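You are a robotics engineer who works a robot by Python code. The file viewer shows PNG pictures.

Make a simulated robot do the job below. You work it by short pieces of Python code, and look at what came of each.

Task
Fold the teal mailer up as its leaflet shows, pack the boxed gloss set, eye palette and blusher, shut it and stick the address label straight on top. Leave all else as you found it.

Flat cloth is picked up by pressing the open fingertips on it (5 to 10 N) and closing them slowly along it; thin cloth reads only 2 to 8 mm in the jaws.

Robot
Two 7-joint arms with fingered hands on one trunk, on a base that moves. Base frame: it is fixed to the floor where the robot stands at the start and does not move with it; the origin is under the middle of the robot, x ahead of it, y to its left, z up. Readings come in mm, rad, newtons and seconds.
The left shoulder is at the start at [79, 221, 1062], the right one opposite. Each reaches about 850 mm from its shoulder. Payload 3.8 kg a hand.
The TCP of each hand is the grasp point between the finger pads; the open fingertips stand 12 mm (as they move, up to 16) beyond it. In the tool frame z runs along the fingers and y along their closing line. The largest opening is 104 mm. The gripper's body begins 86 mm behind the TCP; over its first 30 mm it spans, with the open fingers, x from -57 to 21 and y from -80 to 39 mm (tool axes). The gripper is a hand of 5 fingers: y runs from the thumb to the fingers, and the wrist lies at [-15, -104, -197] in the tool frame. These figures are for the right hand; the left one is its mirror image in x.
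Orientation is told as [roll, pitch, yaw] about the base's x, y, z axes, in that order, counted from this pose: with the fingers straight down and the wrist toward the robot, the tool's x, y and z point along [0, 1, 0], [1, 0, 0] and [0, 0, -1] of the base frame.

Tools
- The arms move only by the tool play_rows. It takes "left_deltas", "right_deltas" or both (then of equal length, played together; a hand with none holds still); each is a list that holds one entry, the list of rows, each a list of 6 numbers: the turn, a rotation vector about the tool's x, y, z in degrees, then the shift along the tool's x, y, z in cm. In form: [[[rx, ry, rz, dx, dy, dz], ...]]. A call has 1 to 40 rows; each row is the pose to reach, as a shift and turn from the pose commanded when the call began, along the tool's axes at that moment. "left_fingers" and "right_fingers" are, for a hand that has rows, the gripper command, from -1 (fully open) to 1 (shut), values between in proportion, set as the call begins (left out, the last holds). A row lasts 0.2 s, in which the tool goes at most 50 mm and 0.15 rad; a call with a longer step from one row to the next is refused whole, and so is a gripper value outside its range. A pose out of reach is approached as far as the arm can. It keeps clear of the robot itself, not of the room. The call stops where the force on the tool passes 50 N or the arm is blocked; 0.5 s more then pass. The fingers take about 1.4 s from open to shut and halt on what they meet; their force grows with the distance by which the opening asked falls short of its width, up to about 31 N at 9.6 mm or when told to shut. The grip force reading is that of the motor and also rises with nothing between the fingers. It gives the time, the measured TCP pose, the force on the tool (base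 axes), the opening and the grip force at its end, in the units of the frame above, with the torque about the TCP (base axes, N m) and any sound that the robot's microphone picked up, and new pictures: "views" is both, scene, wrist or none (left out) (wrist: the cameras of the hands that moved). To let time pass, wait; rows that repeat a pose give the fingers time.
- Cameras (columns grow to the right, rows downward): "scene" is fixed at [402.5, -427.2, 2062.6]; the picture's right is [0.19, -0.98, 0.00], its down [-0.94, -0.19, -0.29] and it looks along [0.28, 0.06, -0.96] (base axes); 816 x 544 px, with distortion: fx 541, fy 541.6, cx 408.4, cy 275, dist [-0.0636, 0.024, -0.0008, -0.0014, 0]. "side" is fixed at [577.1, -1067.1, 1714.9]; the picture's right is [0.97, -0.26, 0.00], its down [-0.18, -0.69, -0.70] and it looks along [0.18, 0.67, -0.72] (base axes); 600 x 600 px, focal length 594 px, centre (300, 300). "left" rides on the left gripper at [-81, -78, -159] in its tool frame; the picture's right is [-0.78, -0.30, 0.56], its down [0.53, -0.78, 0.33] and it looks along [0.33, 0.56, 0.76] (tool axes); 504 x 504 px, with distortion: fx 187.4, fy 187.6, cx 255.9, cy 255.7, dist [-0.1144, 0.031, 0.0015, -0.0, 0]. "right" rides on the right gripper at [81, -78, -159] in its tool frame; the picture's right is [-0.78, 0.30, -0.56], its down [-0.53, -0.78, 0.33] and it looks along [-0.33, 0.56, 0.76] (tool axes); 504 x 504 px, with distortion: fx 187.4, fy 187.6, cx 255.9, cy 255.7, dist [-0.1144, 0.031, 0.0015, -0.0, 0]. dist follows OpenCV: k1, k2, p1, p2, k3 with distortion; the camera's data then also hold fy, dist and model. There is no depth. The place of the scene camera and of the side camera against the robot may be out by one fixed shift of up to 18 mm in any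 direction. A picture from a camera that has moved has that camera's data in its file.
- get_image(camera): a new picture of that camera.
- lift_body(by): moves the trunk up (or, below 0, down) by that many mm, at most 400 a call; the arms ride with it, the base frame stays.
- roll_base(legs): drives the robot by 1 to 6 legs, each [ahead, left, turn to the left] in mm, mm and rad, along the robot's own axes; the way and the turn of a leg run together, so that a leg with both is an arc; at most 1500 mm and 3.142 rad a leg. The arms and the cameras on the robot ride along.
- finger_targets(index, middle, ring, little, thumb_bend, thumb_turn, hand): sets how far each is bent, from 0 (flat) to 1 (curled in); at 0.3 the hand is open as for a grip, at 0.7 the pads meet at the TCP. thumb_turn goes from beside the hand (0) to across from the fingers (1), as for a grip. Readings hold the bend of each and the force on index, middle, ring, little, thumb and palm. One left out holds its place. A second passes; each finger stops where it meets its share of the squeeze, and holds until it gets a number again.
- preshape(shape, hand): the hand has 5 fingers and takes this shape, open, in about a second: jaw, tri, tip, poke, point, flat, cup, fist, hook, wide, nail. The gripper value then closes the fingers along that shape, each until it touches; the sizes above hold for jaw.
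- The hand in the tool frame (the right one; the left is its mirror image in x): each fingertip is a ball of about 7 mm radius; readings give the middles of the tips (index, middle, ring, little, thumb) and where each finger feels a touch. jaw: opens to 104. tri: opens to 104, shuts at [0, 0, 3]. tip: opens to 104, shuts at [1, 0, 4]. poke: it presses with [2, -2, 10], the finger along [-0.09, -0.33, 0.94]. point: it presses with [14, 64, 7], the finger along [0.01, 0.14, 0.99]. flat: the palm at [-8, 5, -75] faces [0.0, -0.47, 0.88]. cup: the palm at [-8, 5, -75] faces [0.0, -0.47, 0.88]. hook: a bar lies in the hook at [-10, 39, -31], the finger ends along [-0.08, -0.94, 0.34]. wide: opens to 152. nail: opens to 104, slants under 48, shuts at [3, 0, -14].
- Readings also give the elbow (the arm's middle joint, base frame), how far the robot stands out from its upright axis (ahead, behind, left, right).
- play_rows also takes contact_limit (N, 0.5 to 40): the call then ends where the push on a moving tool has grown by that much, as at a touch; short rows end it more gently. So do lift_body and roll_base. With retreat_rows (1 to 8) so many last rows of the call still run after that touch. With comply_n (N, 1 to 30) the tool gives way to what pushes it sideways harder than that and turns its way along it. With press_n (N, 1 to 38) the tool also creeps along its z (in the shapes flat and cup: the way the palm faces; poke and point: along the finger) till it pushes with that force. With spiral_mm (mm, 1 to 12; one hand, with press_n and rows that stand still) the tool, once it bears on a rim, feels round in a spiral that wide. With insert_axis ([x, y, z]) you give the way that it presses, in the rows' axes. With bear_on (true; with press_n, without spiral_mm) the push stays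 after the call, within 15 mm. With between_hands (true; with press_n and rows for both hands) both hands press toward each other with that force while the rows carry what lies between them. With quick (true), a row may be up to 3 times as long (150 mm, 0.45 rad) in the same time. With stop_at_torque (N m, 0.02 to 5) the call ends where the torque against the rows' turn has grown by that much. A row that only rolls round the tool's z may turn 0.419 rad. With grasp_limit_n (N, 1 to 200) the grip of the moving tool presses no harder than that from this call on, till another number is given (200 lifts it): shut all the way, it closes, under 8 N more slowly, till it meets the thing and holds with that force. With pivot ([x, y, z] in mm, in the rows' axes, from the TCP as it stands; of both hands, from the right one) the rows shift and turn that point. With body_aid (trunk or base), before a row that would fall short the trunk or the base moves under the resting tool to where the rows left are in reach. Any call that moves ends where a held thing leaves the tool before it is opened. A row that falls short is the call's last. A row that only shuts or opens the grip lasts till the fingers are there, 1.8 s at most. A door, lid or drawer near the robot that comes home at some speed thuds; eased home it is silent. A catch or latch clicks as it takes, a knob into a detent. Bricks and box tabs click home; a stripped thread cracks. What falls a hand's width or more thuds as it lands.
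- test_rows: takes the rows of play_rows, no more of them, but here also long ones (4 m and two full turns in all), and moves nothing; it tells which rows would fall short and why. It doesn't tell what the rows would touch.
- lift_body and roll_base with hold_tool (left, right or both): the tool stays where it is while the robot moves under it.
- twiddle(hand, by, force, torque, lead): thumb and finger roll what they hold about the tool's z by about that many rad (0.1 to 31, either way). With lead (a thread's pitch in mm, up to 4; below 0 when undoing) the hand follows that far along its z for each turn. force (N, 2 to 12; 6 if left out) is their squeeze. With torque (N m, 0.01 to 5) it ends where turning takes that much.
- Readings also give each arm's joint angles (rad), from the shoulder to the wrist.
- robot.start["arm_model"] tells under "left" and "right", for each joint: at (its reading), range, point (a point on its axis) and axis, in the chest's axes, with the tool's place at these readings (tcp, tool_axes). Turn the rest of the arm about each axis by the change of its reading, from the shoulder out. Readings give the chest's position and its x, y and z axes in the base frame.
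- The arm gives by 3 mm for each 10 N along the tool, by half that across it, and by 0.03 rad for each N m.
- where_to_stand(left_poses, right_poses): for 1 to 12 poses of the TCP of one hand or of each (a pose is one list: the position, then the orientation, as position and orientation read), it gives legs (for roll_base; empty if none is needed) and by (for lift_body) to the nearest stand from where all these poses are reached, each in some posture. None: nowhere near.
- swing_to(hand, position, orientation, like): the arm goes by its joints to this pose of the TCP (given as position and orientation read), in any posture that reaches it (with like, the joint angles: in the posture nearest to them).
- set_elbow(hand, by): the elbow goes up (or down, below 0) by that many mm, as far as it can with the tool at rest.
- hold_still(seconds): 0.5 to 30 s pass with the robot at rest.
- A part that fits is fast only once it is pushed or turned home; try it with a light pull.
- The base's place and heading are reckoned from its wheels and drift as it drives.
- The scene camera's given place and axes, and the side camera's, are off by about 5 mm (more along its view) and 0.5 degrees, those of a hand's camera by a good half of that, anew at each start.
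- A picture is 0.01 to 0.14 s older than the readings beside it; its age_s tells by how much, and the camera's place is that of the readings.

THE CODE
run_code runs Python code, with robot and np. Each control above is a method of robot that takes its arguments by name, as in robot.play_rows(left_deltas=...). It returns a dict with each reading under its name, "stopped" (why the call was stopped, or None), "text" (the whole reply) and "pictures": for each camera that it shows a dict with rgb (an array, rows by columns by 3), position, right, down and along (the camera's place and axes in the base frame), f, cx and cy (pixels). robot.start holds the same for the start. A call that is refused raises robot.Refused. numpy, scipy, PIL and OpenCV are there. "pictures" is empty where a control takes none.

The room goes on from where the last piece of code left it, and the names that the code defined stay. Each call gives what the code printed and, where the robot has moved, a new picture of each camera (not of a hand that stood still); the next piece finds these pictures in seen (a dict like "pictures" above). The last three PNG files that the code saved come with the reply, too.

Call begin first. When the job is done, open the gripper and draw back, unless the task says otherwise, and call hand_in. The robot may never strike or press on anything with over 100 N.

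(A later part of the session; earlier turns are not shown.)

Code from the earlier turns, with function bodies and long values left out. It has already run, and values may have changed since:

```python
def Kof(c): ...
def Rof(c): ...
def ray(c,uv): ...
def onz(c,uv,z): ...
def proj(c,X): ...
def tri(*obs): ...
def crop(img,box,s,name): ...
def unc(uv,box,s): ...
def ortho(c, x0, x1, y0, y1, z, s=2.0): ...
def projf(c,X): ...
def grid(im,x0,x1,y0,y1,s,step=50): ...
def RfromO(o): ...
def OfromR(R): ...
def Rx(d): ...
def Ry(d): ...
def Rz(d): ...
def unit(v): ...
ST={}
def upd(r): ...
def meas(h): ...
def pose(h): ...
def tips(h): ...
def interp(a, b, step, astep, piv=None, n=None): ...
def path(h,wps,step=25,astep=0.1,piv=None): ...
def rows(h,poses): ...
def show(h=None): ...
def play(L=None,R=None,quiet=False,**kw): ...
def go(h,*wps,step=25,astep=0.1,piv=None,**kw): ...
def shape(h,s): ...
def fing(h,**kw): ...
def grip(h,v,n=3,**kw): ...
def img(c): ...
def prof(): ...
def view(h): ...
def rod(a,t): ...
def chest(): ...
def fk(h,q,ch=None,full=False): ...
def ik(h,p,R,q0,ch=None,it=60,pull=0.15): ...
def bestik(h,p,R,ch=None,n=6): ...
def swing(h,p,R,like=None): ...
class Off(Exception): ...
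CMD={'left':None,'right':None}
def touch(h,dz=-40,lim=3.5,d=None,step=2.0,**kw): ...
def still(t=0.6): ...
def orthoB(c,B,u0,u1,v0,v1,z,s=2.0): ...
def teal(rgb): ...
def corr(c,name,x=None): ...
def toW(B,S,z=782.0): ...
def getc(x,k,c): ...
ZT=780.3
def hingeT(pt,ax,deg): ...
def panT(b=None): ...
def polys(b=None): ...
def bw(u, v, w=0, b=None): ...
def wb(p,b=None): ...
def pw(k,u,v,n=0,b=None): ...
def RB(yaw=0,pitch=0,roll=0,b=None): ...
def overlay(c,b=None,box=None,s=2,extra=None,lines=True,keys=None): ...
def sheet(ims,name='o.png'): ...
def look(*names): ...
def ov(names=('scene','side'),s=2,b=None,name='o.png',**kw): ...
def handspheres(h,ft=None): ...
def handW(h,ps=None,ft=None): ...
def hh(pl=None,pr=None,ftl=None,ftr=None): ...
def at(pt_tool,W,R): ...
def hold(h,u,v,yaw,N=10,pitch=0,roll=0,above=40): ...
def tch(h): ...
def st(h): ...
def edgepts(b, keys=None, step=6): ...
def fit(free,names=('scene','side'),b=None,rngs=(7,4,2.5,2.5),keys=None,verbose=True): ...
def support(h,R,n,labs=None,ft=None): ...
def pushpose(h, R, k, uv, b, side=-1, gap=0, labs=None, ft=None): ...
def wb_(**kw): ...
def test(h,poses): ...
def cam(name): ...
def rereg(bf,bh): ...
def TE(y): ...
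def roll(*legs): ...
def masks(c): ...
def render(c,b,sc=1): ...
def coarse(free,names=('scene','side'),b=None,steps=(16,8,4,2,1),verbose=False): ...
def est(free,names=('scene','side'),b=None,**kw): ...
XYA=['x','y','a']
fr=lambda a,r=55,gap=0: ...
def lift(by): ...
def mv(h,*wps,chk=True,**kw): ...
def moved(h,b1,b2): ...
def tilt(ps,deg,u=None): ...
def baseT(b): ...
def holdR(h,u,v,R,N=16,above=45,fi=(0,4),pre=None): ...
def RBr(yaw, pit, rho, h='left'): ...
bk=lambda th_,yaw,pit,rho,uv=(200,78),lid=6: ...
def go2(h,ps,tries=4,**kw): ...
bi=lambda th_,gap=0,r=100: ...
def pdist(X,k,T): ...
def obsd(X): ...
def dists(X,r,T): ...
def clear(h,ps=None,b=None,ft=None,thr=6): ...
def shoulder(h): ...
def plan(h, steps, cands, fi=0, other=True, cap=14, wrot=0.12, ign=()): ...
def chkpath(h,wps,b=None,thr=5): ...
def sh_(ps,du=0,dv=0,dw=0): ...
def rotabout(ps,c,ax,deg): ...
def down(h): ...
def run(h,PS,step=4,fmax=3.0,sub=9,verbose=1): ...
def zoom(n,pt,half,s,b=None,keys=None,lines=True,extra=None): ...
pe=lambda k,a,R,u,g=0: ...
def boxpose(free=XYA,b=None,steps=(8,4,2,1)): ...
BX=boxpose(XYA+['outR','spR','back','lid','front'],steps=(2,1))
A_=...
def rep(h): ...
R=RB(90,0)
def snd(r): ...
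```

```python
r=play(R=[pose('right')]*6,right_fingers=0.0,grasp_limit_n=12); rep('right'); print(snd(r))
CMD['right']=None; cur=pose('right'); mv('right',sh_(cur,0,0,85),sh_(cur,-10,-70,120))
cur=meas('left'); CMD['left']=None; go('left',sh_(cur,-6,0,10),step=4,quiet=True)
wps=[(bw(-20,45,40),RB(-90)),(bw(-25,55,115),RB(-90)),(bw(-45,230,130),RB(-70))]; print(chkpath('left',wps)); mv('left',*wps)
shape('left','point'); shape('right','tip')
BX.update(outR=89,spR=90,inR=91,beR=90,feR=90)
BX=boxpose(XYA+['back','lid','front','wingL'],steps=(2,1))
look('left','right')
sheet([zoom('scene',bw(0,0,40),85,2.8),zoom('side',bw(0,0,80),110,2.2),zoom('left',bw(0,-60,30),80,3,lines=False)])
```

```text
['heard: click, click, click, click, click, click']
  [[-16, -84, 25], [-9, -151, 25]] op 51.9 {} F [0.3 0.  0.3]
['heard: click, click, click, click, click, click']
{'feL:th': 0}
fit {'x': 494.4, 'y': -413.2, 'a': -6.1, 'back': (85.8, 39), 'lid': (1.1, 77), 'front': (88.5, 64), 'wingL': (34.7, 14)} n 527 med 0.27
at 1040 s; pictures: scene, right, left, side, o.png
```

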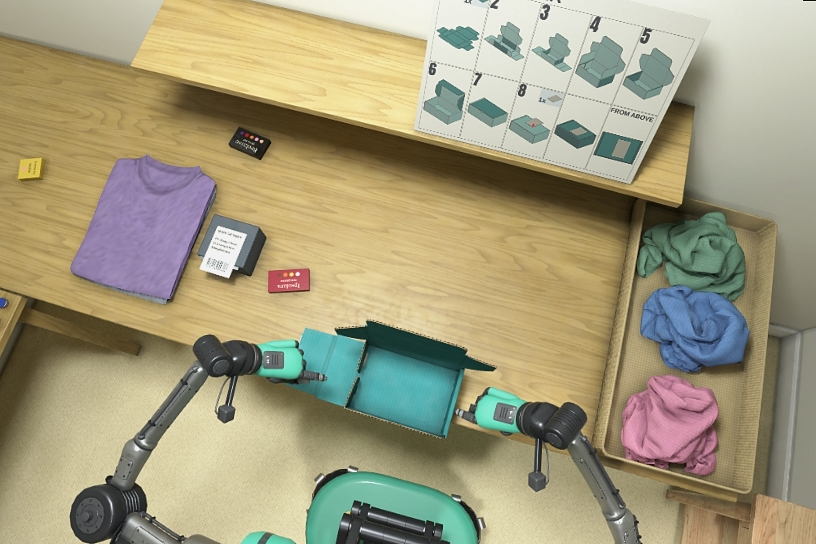

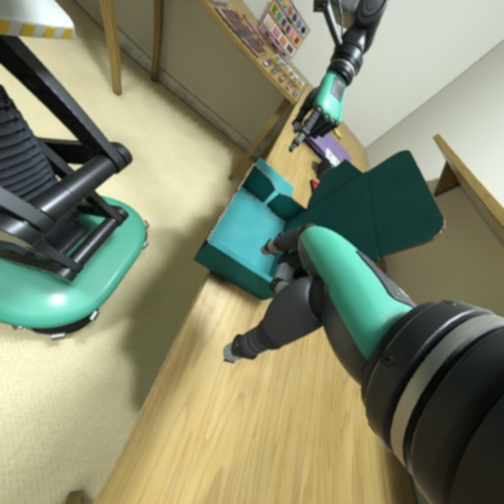

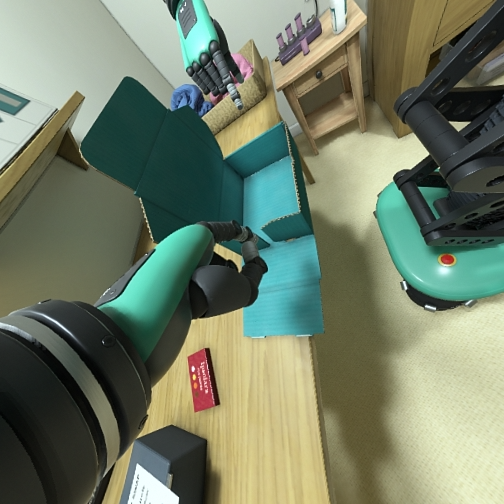

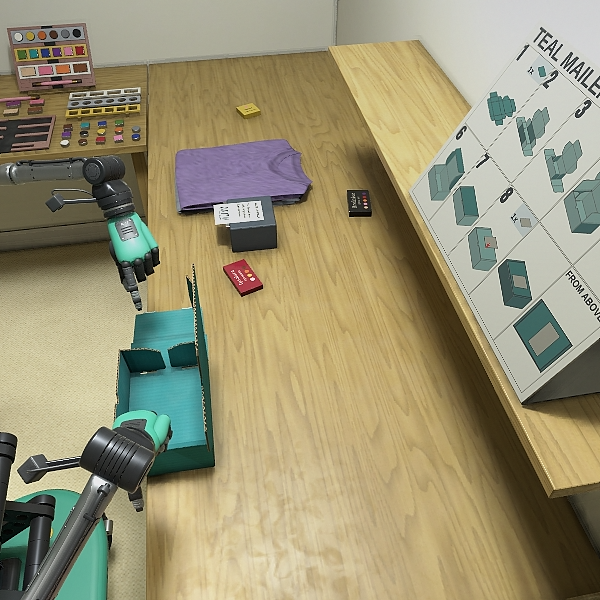

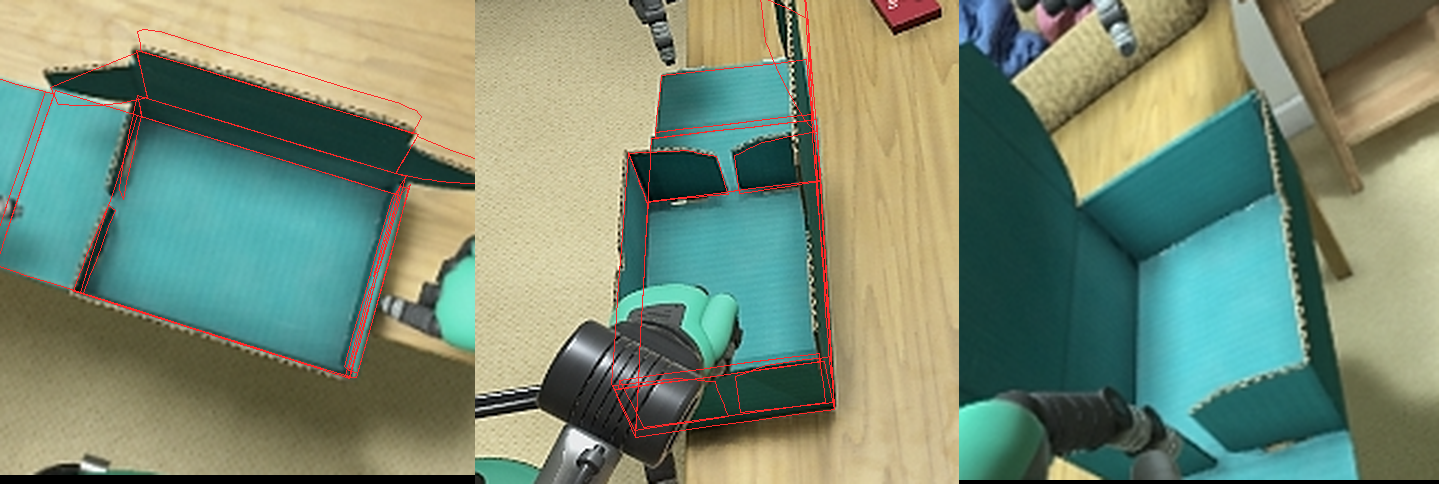

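```python
BX.update(wingL=18,lid=3)
look('left'); sheet([zoom('left',bw(0,-110,10),45,6,lines=False),zoom('left',bw(0,-110,10),45,6,keys=['inR'])],'o2.png')
grip('right',0.0,5,quiet=True)
wps=[(bw(-15,-48,125),RB(90)),(bw(-5,-48,40),RB(90))]; print(chkpath('right',wps)); mv('right',*wps)
holdR('right',5,-48,RB(90),N=14,above=20)
look('scene','side','left','right')
b=wb_(beL=91,feL=93); K=['beL','feL','wingL','lid']
sheet([zoom('scene',bw(10,113,40),45,4.6,b,K),zoom('side',bw(20,113,80),70,3,b,K),zoom('right',bw(10,113,70),80,2.6,b,K)])
```

```text
{}
R tips [[5.0, -14.1, 10.7], [5.4, -80.4, 10.9]] F [ 1.  -1.8 13.2] ff [10.7, 0.0, 0.0, 0.0, 2.7, 0.0] touch {0: array([  2.5, -12.2,   2.3]), 4: array([  1. , -84.8,   2.1])}
at 1051 s; pictures: scene, right, side, o2.png, o.png
```

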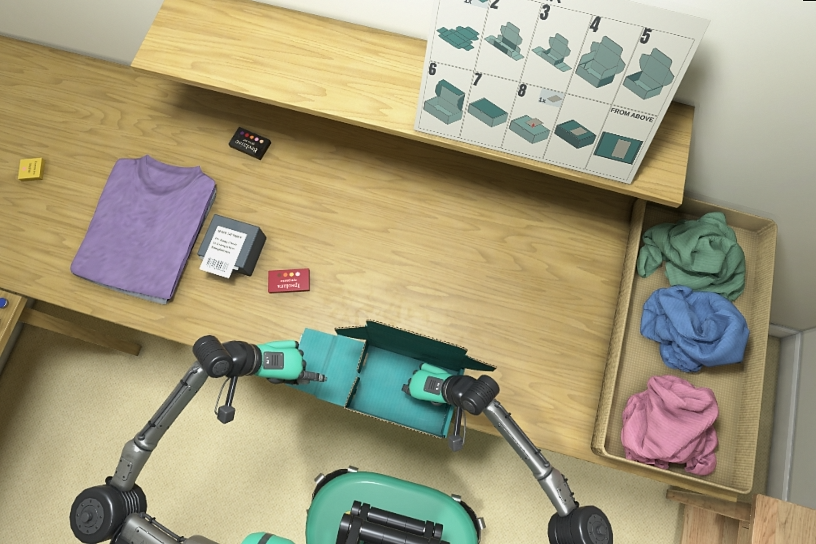

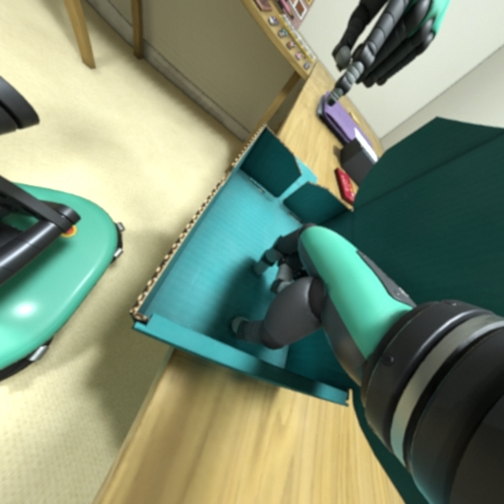

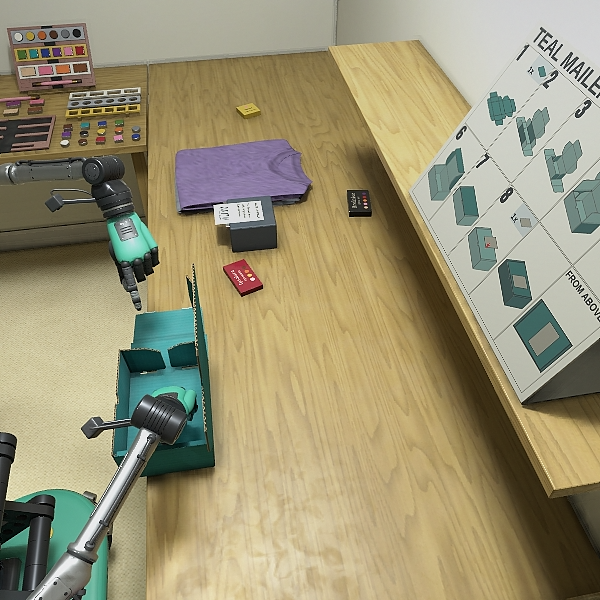

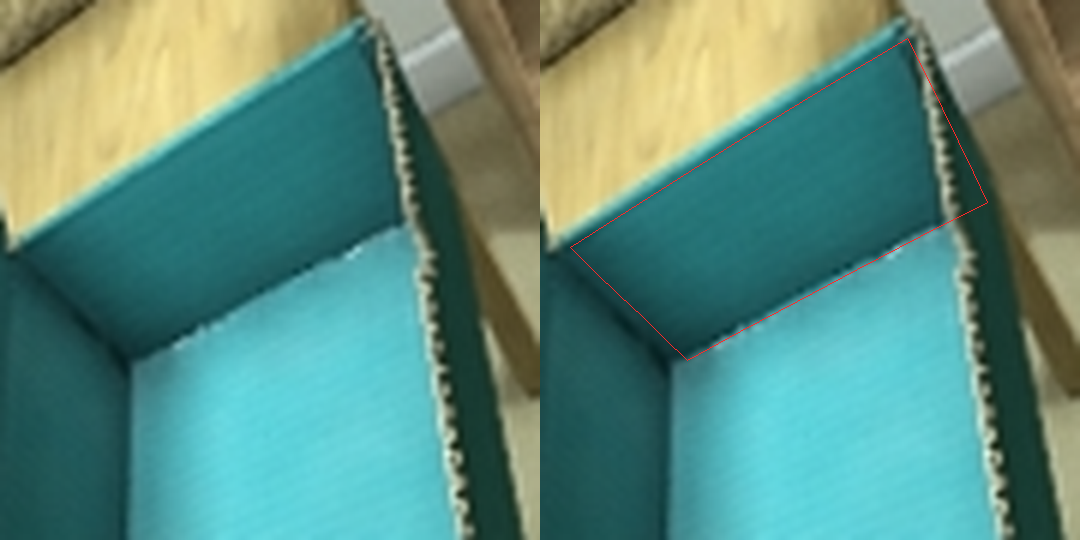

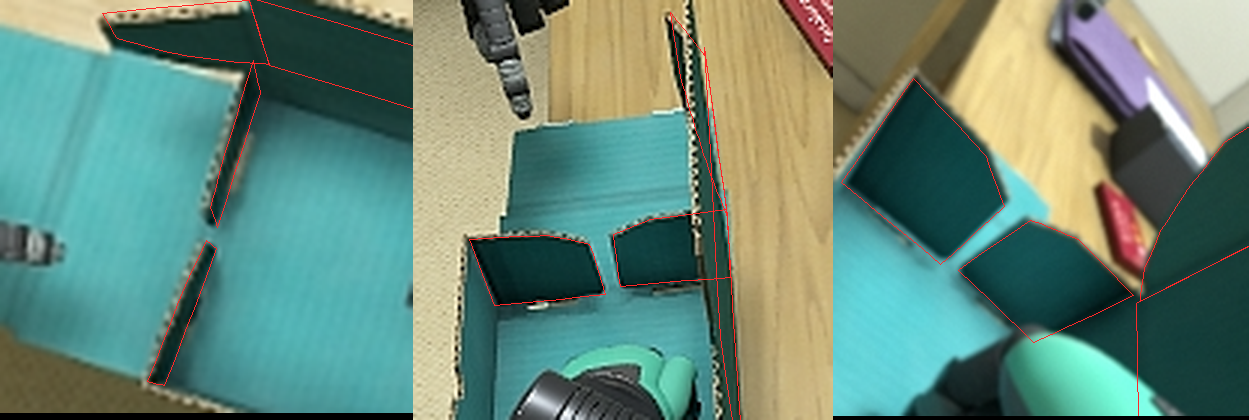

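```python
BX.update(beL=91,feL=93)
cands=[(y,p,0) for y in range(-80,-10,10) for p in (-55,-45,-35)]
steps=[(wb_(wingL=a,lid=l),'wingL',(246,157),1,g) for a,l,g in ((18,3,14),(18,3,0),(2,-3,0),(-18,-9,0))]
PW=plan('left',steps,cands,cap=10)
wps=[sh_(PW[0],-20,15,0),PW[0]]; print(chkpath('left',wps)); mv('left',*wps)
ok=run('left',PW[1:],sub=15)
look('scene','side'); b=fit(['lid','wingL'],b=wb_(wingL=-10,lid=-9),rngs=(8,5,3))
go('left',PW[2],PW[0],sh_(PW[0],-25,25,0),step=6)
look('scene','side','right'); BX=fit(['lid','wingL','tuck'],b=wb_(wingL=5,lid=0),rngs=(6,4,2.5)); print(wb(pw('wingL',220,172)),wb(pw('wingL',190,152)))
```

```text
18 (-50, -55, 0) {} hh 159 ik 0 39
18 (-50, -55, 0) {'wingL:f0': 3} hh 163 ik 0 42
2 (-50, -55, 0) {'wingL:f0': 6} hh 171 ik 0 47
-18 (-50, -55, 0) {} hh 177 ik 0 47
{}
  [ 60. 154. 169.] {0: (0.5, [66, 155, 169])} 
  [ 83. 155. 167.] {0: (0.9, [89, 154, 168])} 
  [113. 154. 164.] {0: (1.7, [120, 151, 166])} 
fit {'lid': (-10.4, 24), 'wingL': (-13.9, 54)} n 593 med 0.42
fit {'lid': (-3.4, 34), 'wingL': (-3.2, 40), 'tuck': (2.3, 70)} n 544 med 0.42
[ 95.8 171.9 140.9] [ 90.7 151.9 111.3]
at 1065 s; pictures: scene, left, side
```

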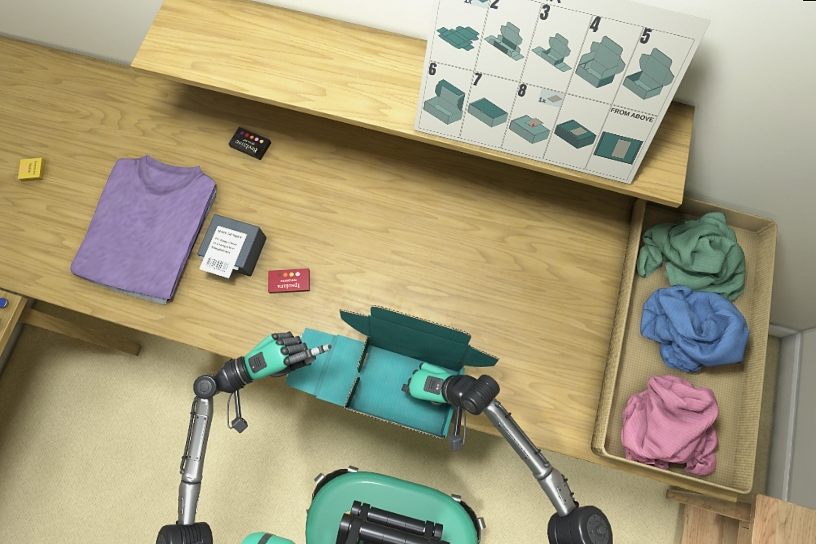

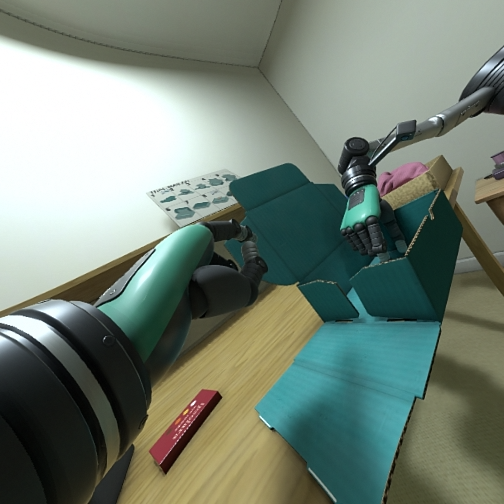

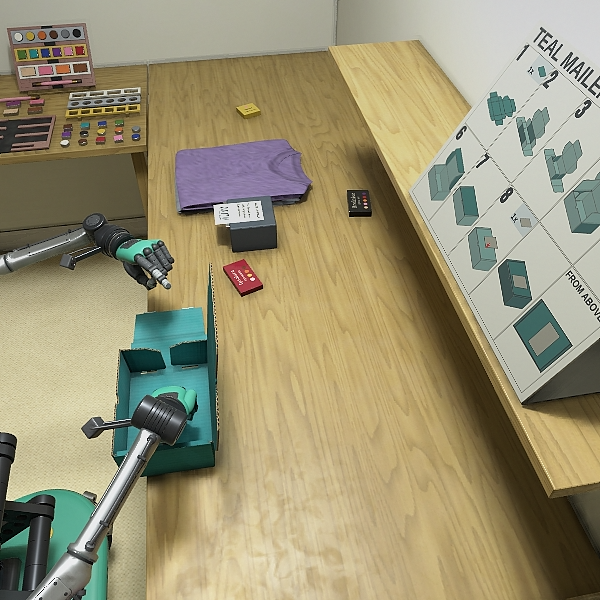

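```python
look('scene','side','left','right'); K=['beL','feL','back','front']
sheet([zoom('side',bw(0,113,40),50,4.2,keys=K),zoom('right',bw(10,113,40),65,3.2,keys=K),zoom('left',bw(0,113,40),85,2.5,keys=K)])
print(wb([TE(bw(0,258)[1]),bw(0,258)[1],ZT]))
O_=[(-35,-62),(-35,-62),(-35,-62),(-38,-60),(-45,-55),(-52,-50),(-60,-42),(-68,-35)]
S_=[((0,0,0),(-61,258),9),((0,0,0),(-61,258),0),((8,4,4),(-60,257),0),((20,9,8),(-52,256),0),((35,10,9),(-40,255),0),((52,10,9),(-30,254),0),((70,10,9),(-25,254),0),((88,12,10),(-25,254),0)]
BB=[wb_(outL=a[0],spL=a[1],inL=a[2]) for a,uv,g in S_]
PS=[pushpose('left',RB(*o),'inL',uv,b,gap=g,labs=['t0']) for (a,uv,g),o,b in zip(S_,O_,BB)]
for ps,b in zip(PS,BB): print({k:v for k,v in clear('left',ps,b).items() if k[:3]!='inL'},end=' ')
wps=[sh_(PS[0],-35,25,90),sh_(PS[0],-35,25,0),PS[0]]
print(chkpath('left',wps),test('left',wps+PS[1:])[:200])
```

```text
[-44.8 253.2  -1.1]
{} {} {} {} {} {} {} {} {'inL:f0': 3} every row is in reach
left fingertips at the last pose, as now bent (base frame): [[480.0, -303.0, 918.0], [478.0, -210.0, 925.0], [490.0, -202.0, 928.0], [502.0, -195.0, 931.0], [464.0, -264.0, 922.0
at 1065 s; pictures: scene, side, o.png
```

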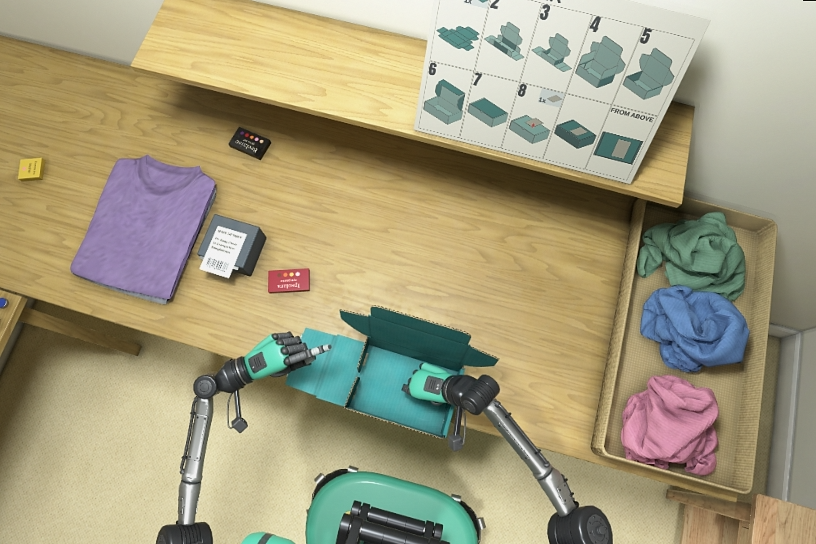

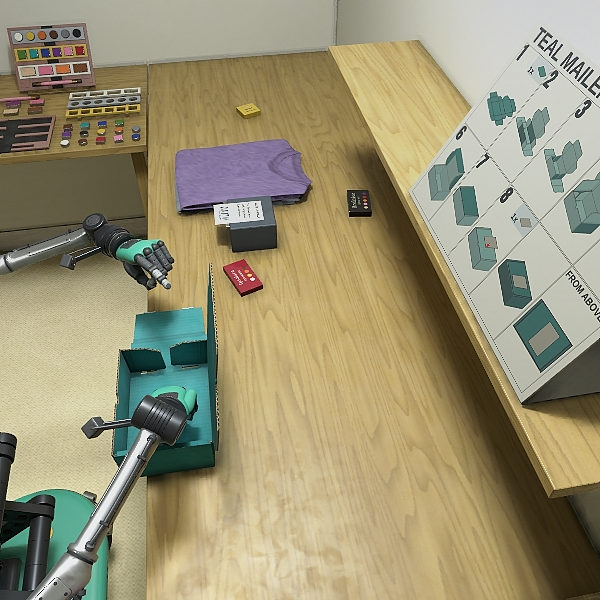

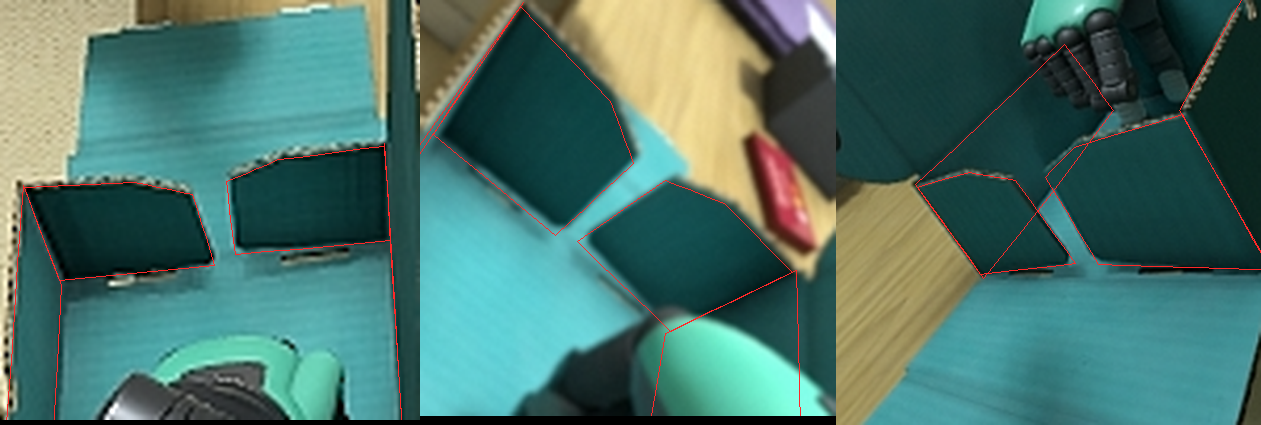

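```python
mv('left',*wps[:2]); mv('left',wps[2],step=8)
ok=run('left',PS[1:],sub=15,step=5)
look('scene','side','right'); b=BB[-1]; K=['outL','spL','inL','beL','feL']
sheet([zoom('scene',bw(0,113,70),55,3.8,b,K),zoom('side',bw(0,113,70),70,3,b,K),zoom('right',bw(0,113,70),85,2.5,b,K)])
if ok:
    cur=pose('left'); go('left',sh_(cur,0,45,0),sh_(cur,-10,105,10),step=6)
    shape('left','jaw'); grip('left',-1,4,quiet=True); print(ST['left_fingertips'])
```

```text
[-61. 257. -10.] {} 
  [-62. 256.  19.] {0: (0.6, [-70, 262, 31])} 
  [-51. 243.  55.] {0: (1.0, [-52, 240, 61])} 
  [-39. 222.  86.] {0: (0.9, [-39, 214, 88])} 
  [-29. 192. 115.] {0: (0.8, [-27, 183, 116])} 
  [-26. 153. 130.] {0: (0.8, [-27, 144, 131])} 
  [-25. 108. 135.] {0: (1.2, [-27, 100, 133])} 
[[-6.2, 57.2, 3.0], [11.2, 59.0, 5.0], [28.2, 59.3, 1.1], [43.0, 55.9, -18.0], [0.6, -59.6, 0.5]]
at 1097 s; pictures: scene, left, side, o.png
```

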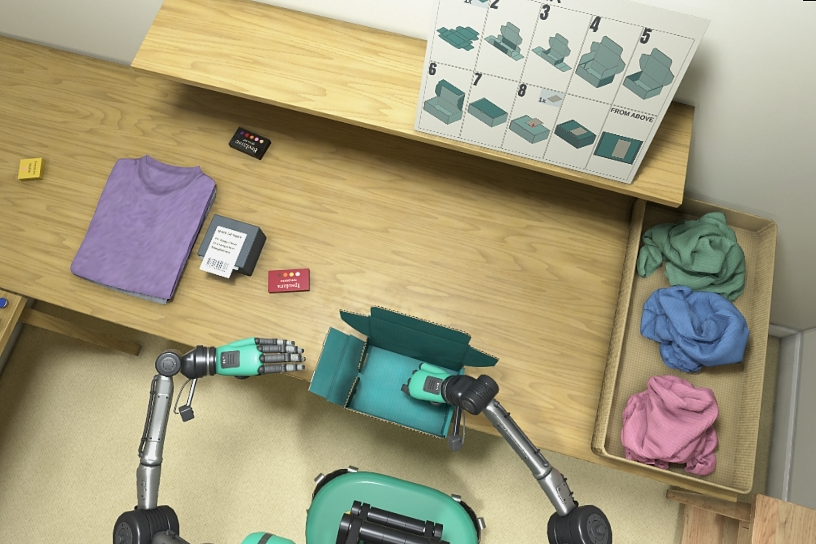

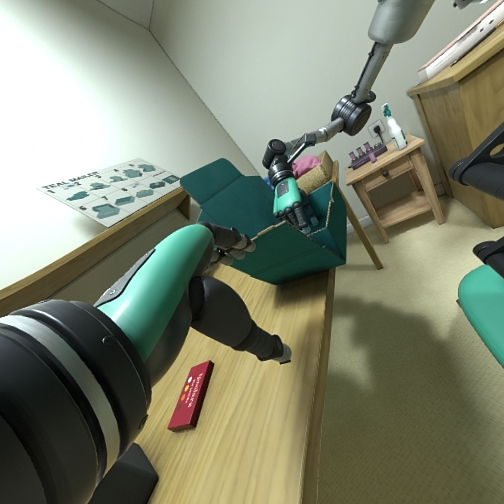

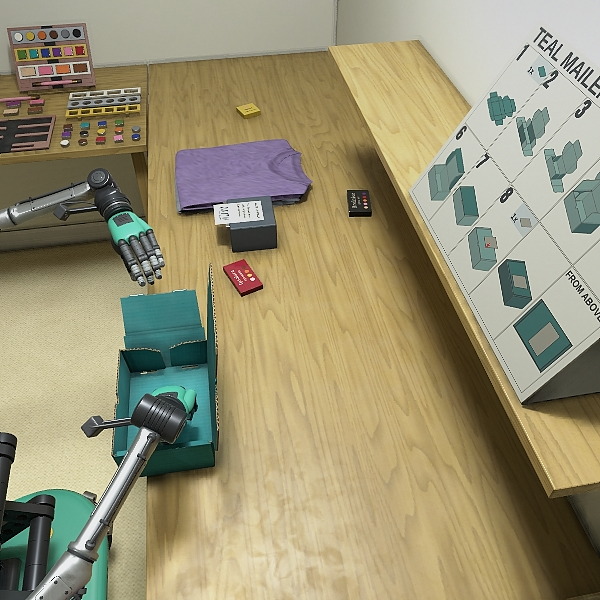

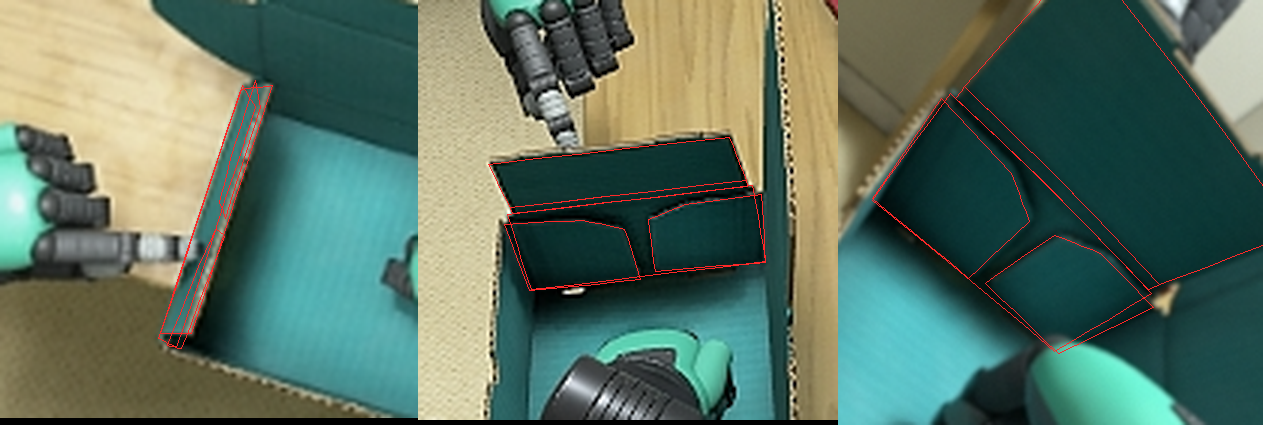

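```python
BX.update(outL=60,spL=8,inL=6,beL=90,feL=92)
BB=[wb_(outL=a[0],spL=a[1],inL=a[2]) for a,g,p in A_]
PS=[pushpose('left',RB(-90,p),'inL',(-16,254),b,gap=g+(3 if i<2 else 0),labs=['t0']) for i,((a,g,p),b) in enumerate(zip(A_,BB))]
print([hh(pl=ps)[0] for ps in PS])
wps=[sh_(PS[0],0,8,0)]; print(chkpath('left',wps))
mv('left',*wps)
ok=run('left',PS[1:],sub=14,step=5,fmax=3.5)
if ok:
    R=RB(-90,0)
    for w,g in ((58,-0.85),(50,-0.62),(43,-0.35),(37,-0.05)):
        pp=path('left',[(bw(-10,114,w),R)],step=2); pp+=pp[-1:]*2
        r=play(L=pp,left_fingers=g,grasp_limit_n=10); rep('left')
        if max(ST['left_finger forces'])>6: break
look('scene','side','left','right')
sheet([zoom('scene',bw(0,100,70),50,4,lines=False),zoom('left',bw(-20,100,50),90,2.3,lines=False),zoom('right',bw(0,90,50),90,2.3,lines=False)])
```

```text
[184, 175, 138, 104, 78, 56, 46, 43]
{}
  [-17. 184. 121.] {} 
  [-17. 144. 134.] {1: (0.4, [1, 135, 152])} 
  [-16. 103. 133.] {0: (0.3, [-19, 97, 133]), 1: (1.0, [-1, 98, 128])} 
  [-16.  79. 127.] {1: (2.3, [-1, 74, 123])} 
  [-15.  64. 106.] {1: (2.0, [-1, 59, 99])} 
  [-15.  54.  85.] {1: (1.4, [2, 51, 78])} 
  [-16.  54.  64.] {1: (1.9, [0, 55, 58])} 
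  [[-16, 62, 54], [-12, 172, 55]] op 95.0 {0: (1.0, [-15, 65, 48]), 1: (1.3, [2, 65, 48])} F [ 0.6 -0.4  1.7]
  [[-18, 64, 47], [-12, 159, 47]] op 89.0 {0: (1.8, [-18, 67, 41])} F [-0.5 -1.6  1.4]
  [[-17, 66, 39], [-10, 151, 39]] op 73.5 {0: (1.6, [-16, 71, 35]), 1: (0.4, [1, 71, 35]), 2: (0.4, [17, 74, 39])} F [ 0.1 -2.6  0.9]
  [[-16, 75, 33], [-9, 146, 35]] op 55.6 {0: (1.1, [-16, 80, 29]), 1: (1.3, [0, 81, 29])} F [-0.6 -1.5  0.1]
at 1129 s; pictures: scene, left, side, o.png
```

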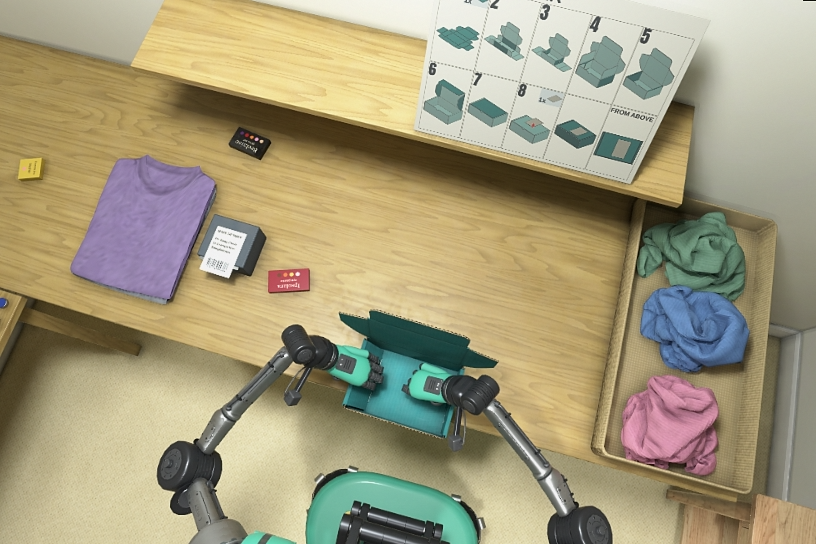

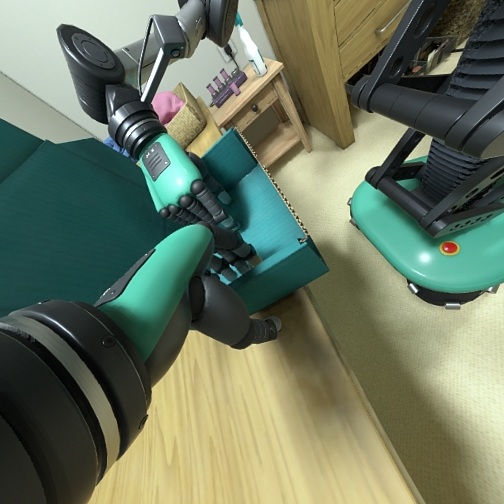

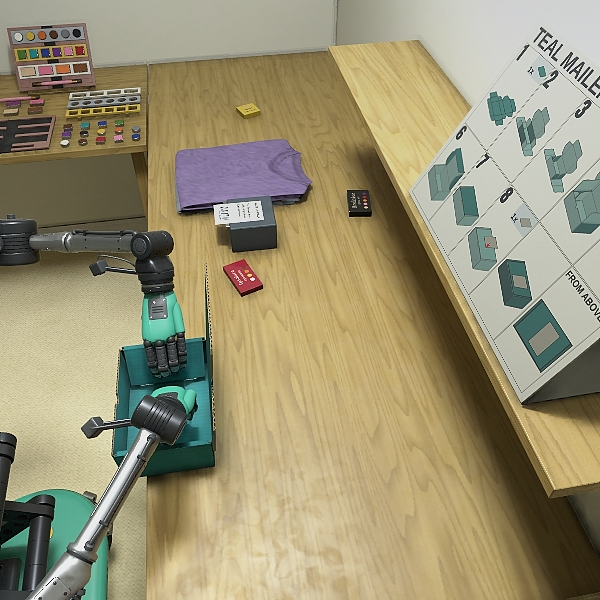

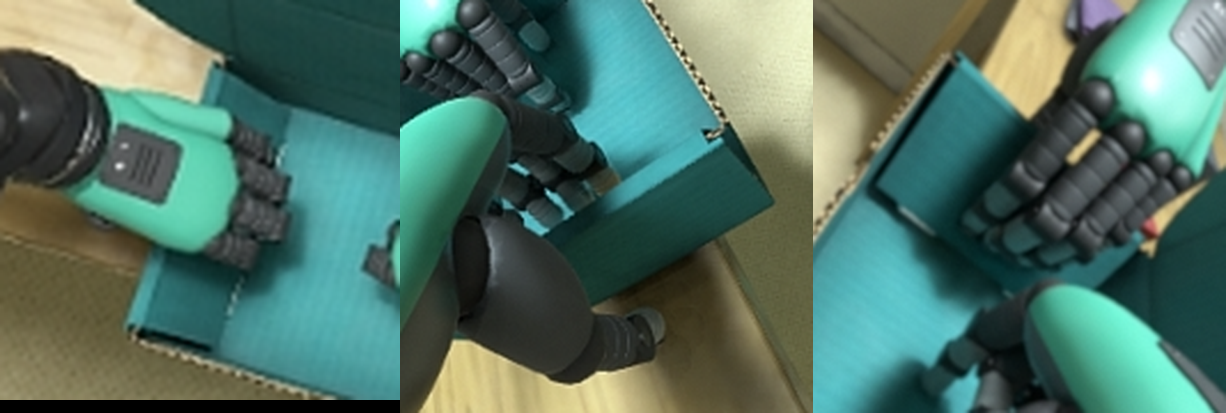

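```python
for w,g in ((33,0.2),(30,0.45),(28,0.7),(26,1.0)):
    pp=path('left',[(bw(-9,113,w),R)],step=2); pp+=pp[-1:]*3
    r=play(L=pp,left_fingers=g,grasp_limit_n=10); rep('left')
for lim in (16,21,24,27,31,31):
    r=play(L=[pose('left')]*6,left_fingers=1.0,grasp_limit_n=lim); rep('left'); print(lim,snd(r))
    if snd(r): break
look('scene','side','left','right')
sheet([zoom('scene',bw(0,100,70),50,4,lines=False),zoom('right',bw(-20,95,30),60,3.6,lines=False)])
```

```text
[[-17, 84, 27], [-10, 141, 28]] op 41.5 {0: (1.4, [-17, 90, 25]), 1: (1.3, [0, 90, 24])} F [-0.4 -2.3  0.6]
  [[-14, 87, 28], [-9, 123, 31]] op 30.9 {0: (4.9, [-14, 91, 26]), 1: (2.7, [3, 91, 27]), 4: (1.7, [-9, 116, 32])} F [-0.5 -6.1  0.2]
  off left 4.2 mm 0.4 deg
  [[-14, 89, 28], [-9, 123, 30]] op 27.7 {0: (5.7, [-14, 93, 26]), 1: (2.7, [3, 93, 26]), 2: (0.5, [18, 94, 29]), 4: (3.8, [-9, 117, 30])} F [-0.6 -4.5  3.6]
  off left 5.6 mm 0.4 deg
  [[-14, 88, 27], [-9, 123, 30]] op 28.1 {0: (6.0, [-14, 92, 26]), 1: (3.0, [3, 93, 26]), 2: (0.5, [18, 94, 30]), 4: (4.6, [-9, 117, 29])} F [ 0.8 -4.4  5.7]
  [[-13, 89, 27], [-9, 124, 30]] op 27.5 {0: (8.9, [-14, 94, 26]), 1: (4.6, [4, 93, 26]), 2: (1.2, [19, 95, 31]), 3: (0.4, [36, 98, 40]), 4: (10.4, [-8, 118, 29])} F [-0.6 -4.3  5.3]
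16 []
  [[-14, 89, 27], [-7, 123, 30]] op 25.5 {0: (10.7, [-14, 94, 26]), 1: (6.7, [4, 94, 26]), 2: (1.0, [19, 94, 30]), 3: (0.5, [35, 99, 42]), 4: (15.1, [-9, 117, 30])} F [ 0.5 -3.3  6.6]
21 []
  [[-14, 92, 27], [-8, 123, 30]] op 24.1 {0: (11.1, [-14, 96, 26]), 1: (5.9, [4, 96, 27]), 2: (1.9, [20, 97, 30]), 3: (0.6, [35, 100, 42]), 4: (17.2, [-9, 118, 30])} F [-0.3 -1.1  6. ]
24 []
  [[-15, 97, 25], [-9, 123, 29]] op 19.1 {0: (12.2, [-15, 102, 25]), 1: (5.6, [2, 101, 25]), 2: (1.5, [19, 102, 30]), 3: (1.4, [35, 104, 41]), 4: (21.8, [-9, 118, 29])} F [-0.3  1.4  4.8]
27 []
  off left 4.3 mm 0.2 deg
   ['heard: click, click']
  [[-15, 101, 26], [-9, 120, 32]] op 13.2 {0: (13.3, [-14, 106, 26]), 1: (6.1, [4, 106, 27]), 2: (1.8, [20, 106, 31]), 3: (2.3, [36, 106, 43]), 4: (26.1, [-9, 114, 31])} F [1.1 4.1 3.7]
31 ['heard: click, click']
at 1142 s; pictures: scene, right, left, side, o.png
```

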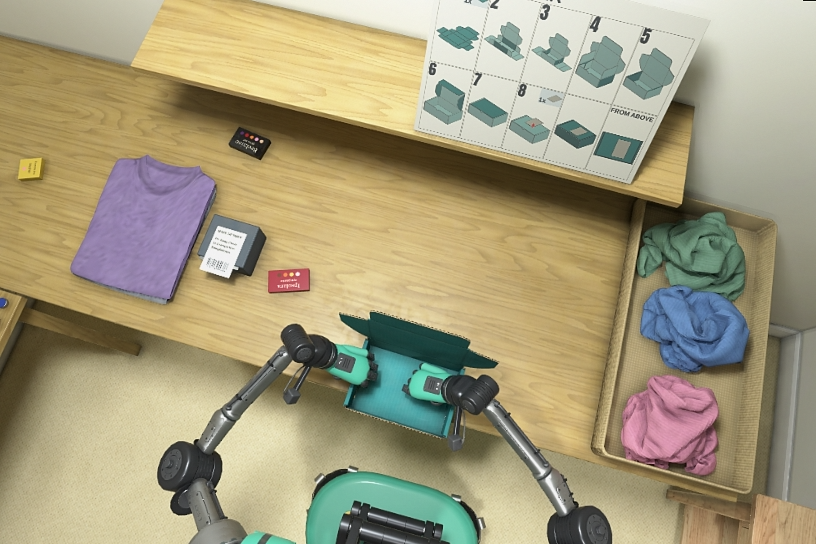

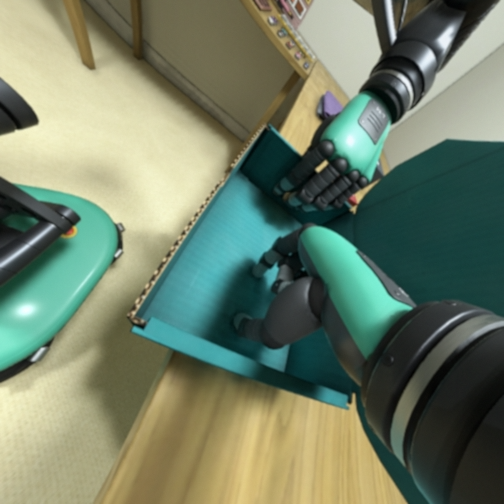

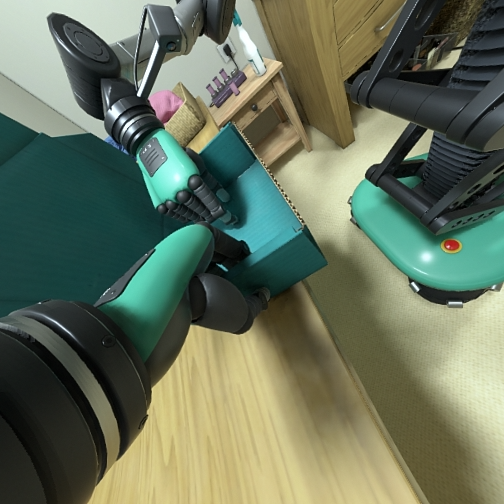

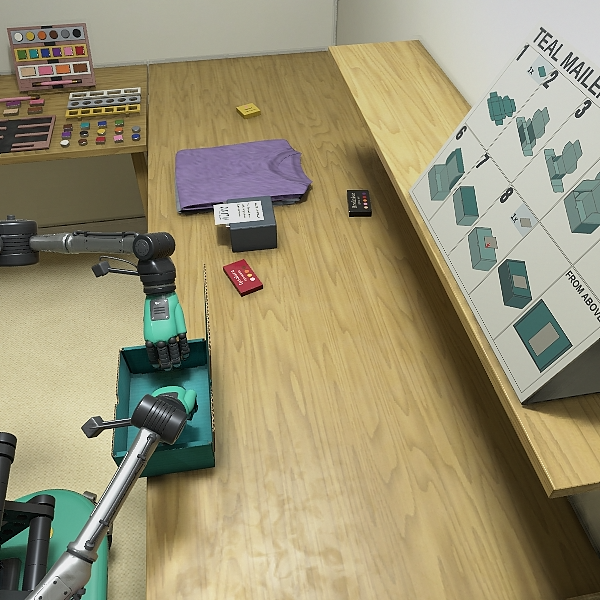

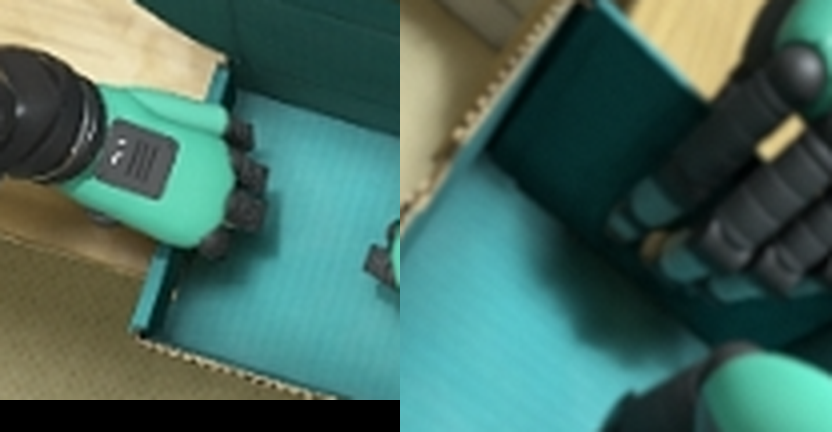

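```python
r=play(L=[pose('left')]*5,left_fingers=0.3,grasp_limit_n=12); rep('left'); print(snd(r))
BX.update(outL=90,spL=90,inL=90,beL=90,feL=90)
cur=meas('right'); CMD['right']=None; go('right',sh_(cur,-4,0,10),step=4,quiet=True)
wps=[(bw(-10,-45,40),RB(90)),(bw(-15,-55,115),RB(90)),(bw(-40,-240,130),RB(70))]; print(chkpath('right',wps)); mv('right',*wps)
CMD['left']=None; mv('left',(bw(-9,112.5,42),RB(-90)),step=5)
r=grip('left',1,6,grasp_limit_n=10); rep('left'); print(snd(r))
BX=boxpose(XYA+['back','lid','front'],steps=(2,1))
tg=wb_(x=TE(-450)+140,y=-450,a=-4.9)
ps=moved('left',BX,tg); mv('left',(ps[0]+[0,0,0.5],ps[1]),step=5,astep=0.015); rep('left')
r=grip('left',0.0,5,quiet=True); print(snd(r))
cur=pose('left'); mv('left',sh_(cur,0,0,75),sh_(cur,-30,90,110))
BX=boxpose(XYA+['back','lid','front'],b=tg,steps=(8,4,2,1))
look('left','right')
sheet([zoom('scene',bw(0,0,40),85,2.8),zoom('right',bw(0,110,20),50,4.6,lines=False),zoom('left',bw(0,-110,20),50,4.6,lines=False)])
```

```text
off left 4.6 mm 0.4 deg
   ['heard: click, click, click, click']
  [[-13, 91, 26], [-6, 141, 27]] op 37.1 {} F [-0.7  0.4 -0.1]
['heard: click, click, click, click']
{'spR:th': 4, 'inR:th': 4}
  [[-16, 106, 35], [-11, 125, 35]] op 3.3 {0: (6.4, [-16, 111, 36]), 1: (2.2, [0, 111, 35]), 3: (1.1, [31, 112, 51]), 4: (9.5, [-10, 121, 36])} F [ 1.1  0.2 -0.5]
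[]
fit {'x': 498.7, 'y': -407.8, 'a': -4.2, 'back': (85.6, 12), 'lid': (-0.1, 44), 'front': (89.1, 96)} n 513 med 0.38
  [[82, 65, 36], [88, 84, 36]] op 3.3 {0: (6.1, [83, 69, 36]), 1: (2.3, [97, 70, 37]), 3: (1.4, [130, 69, 52]), 4: (9.8, [89, 79, 36])} F [ 0.4 -0.7  0.4]
[]
fit {'x': 597.5, 'y': -451.4, 'a': -4.9, 'back': (91.3, 5), 'lid': (-6.6, 15), 'front': (84.6, 107)} n 605 med 0.43
at 1162 s; pictures: scene, right, left, side, o.png
```

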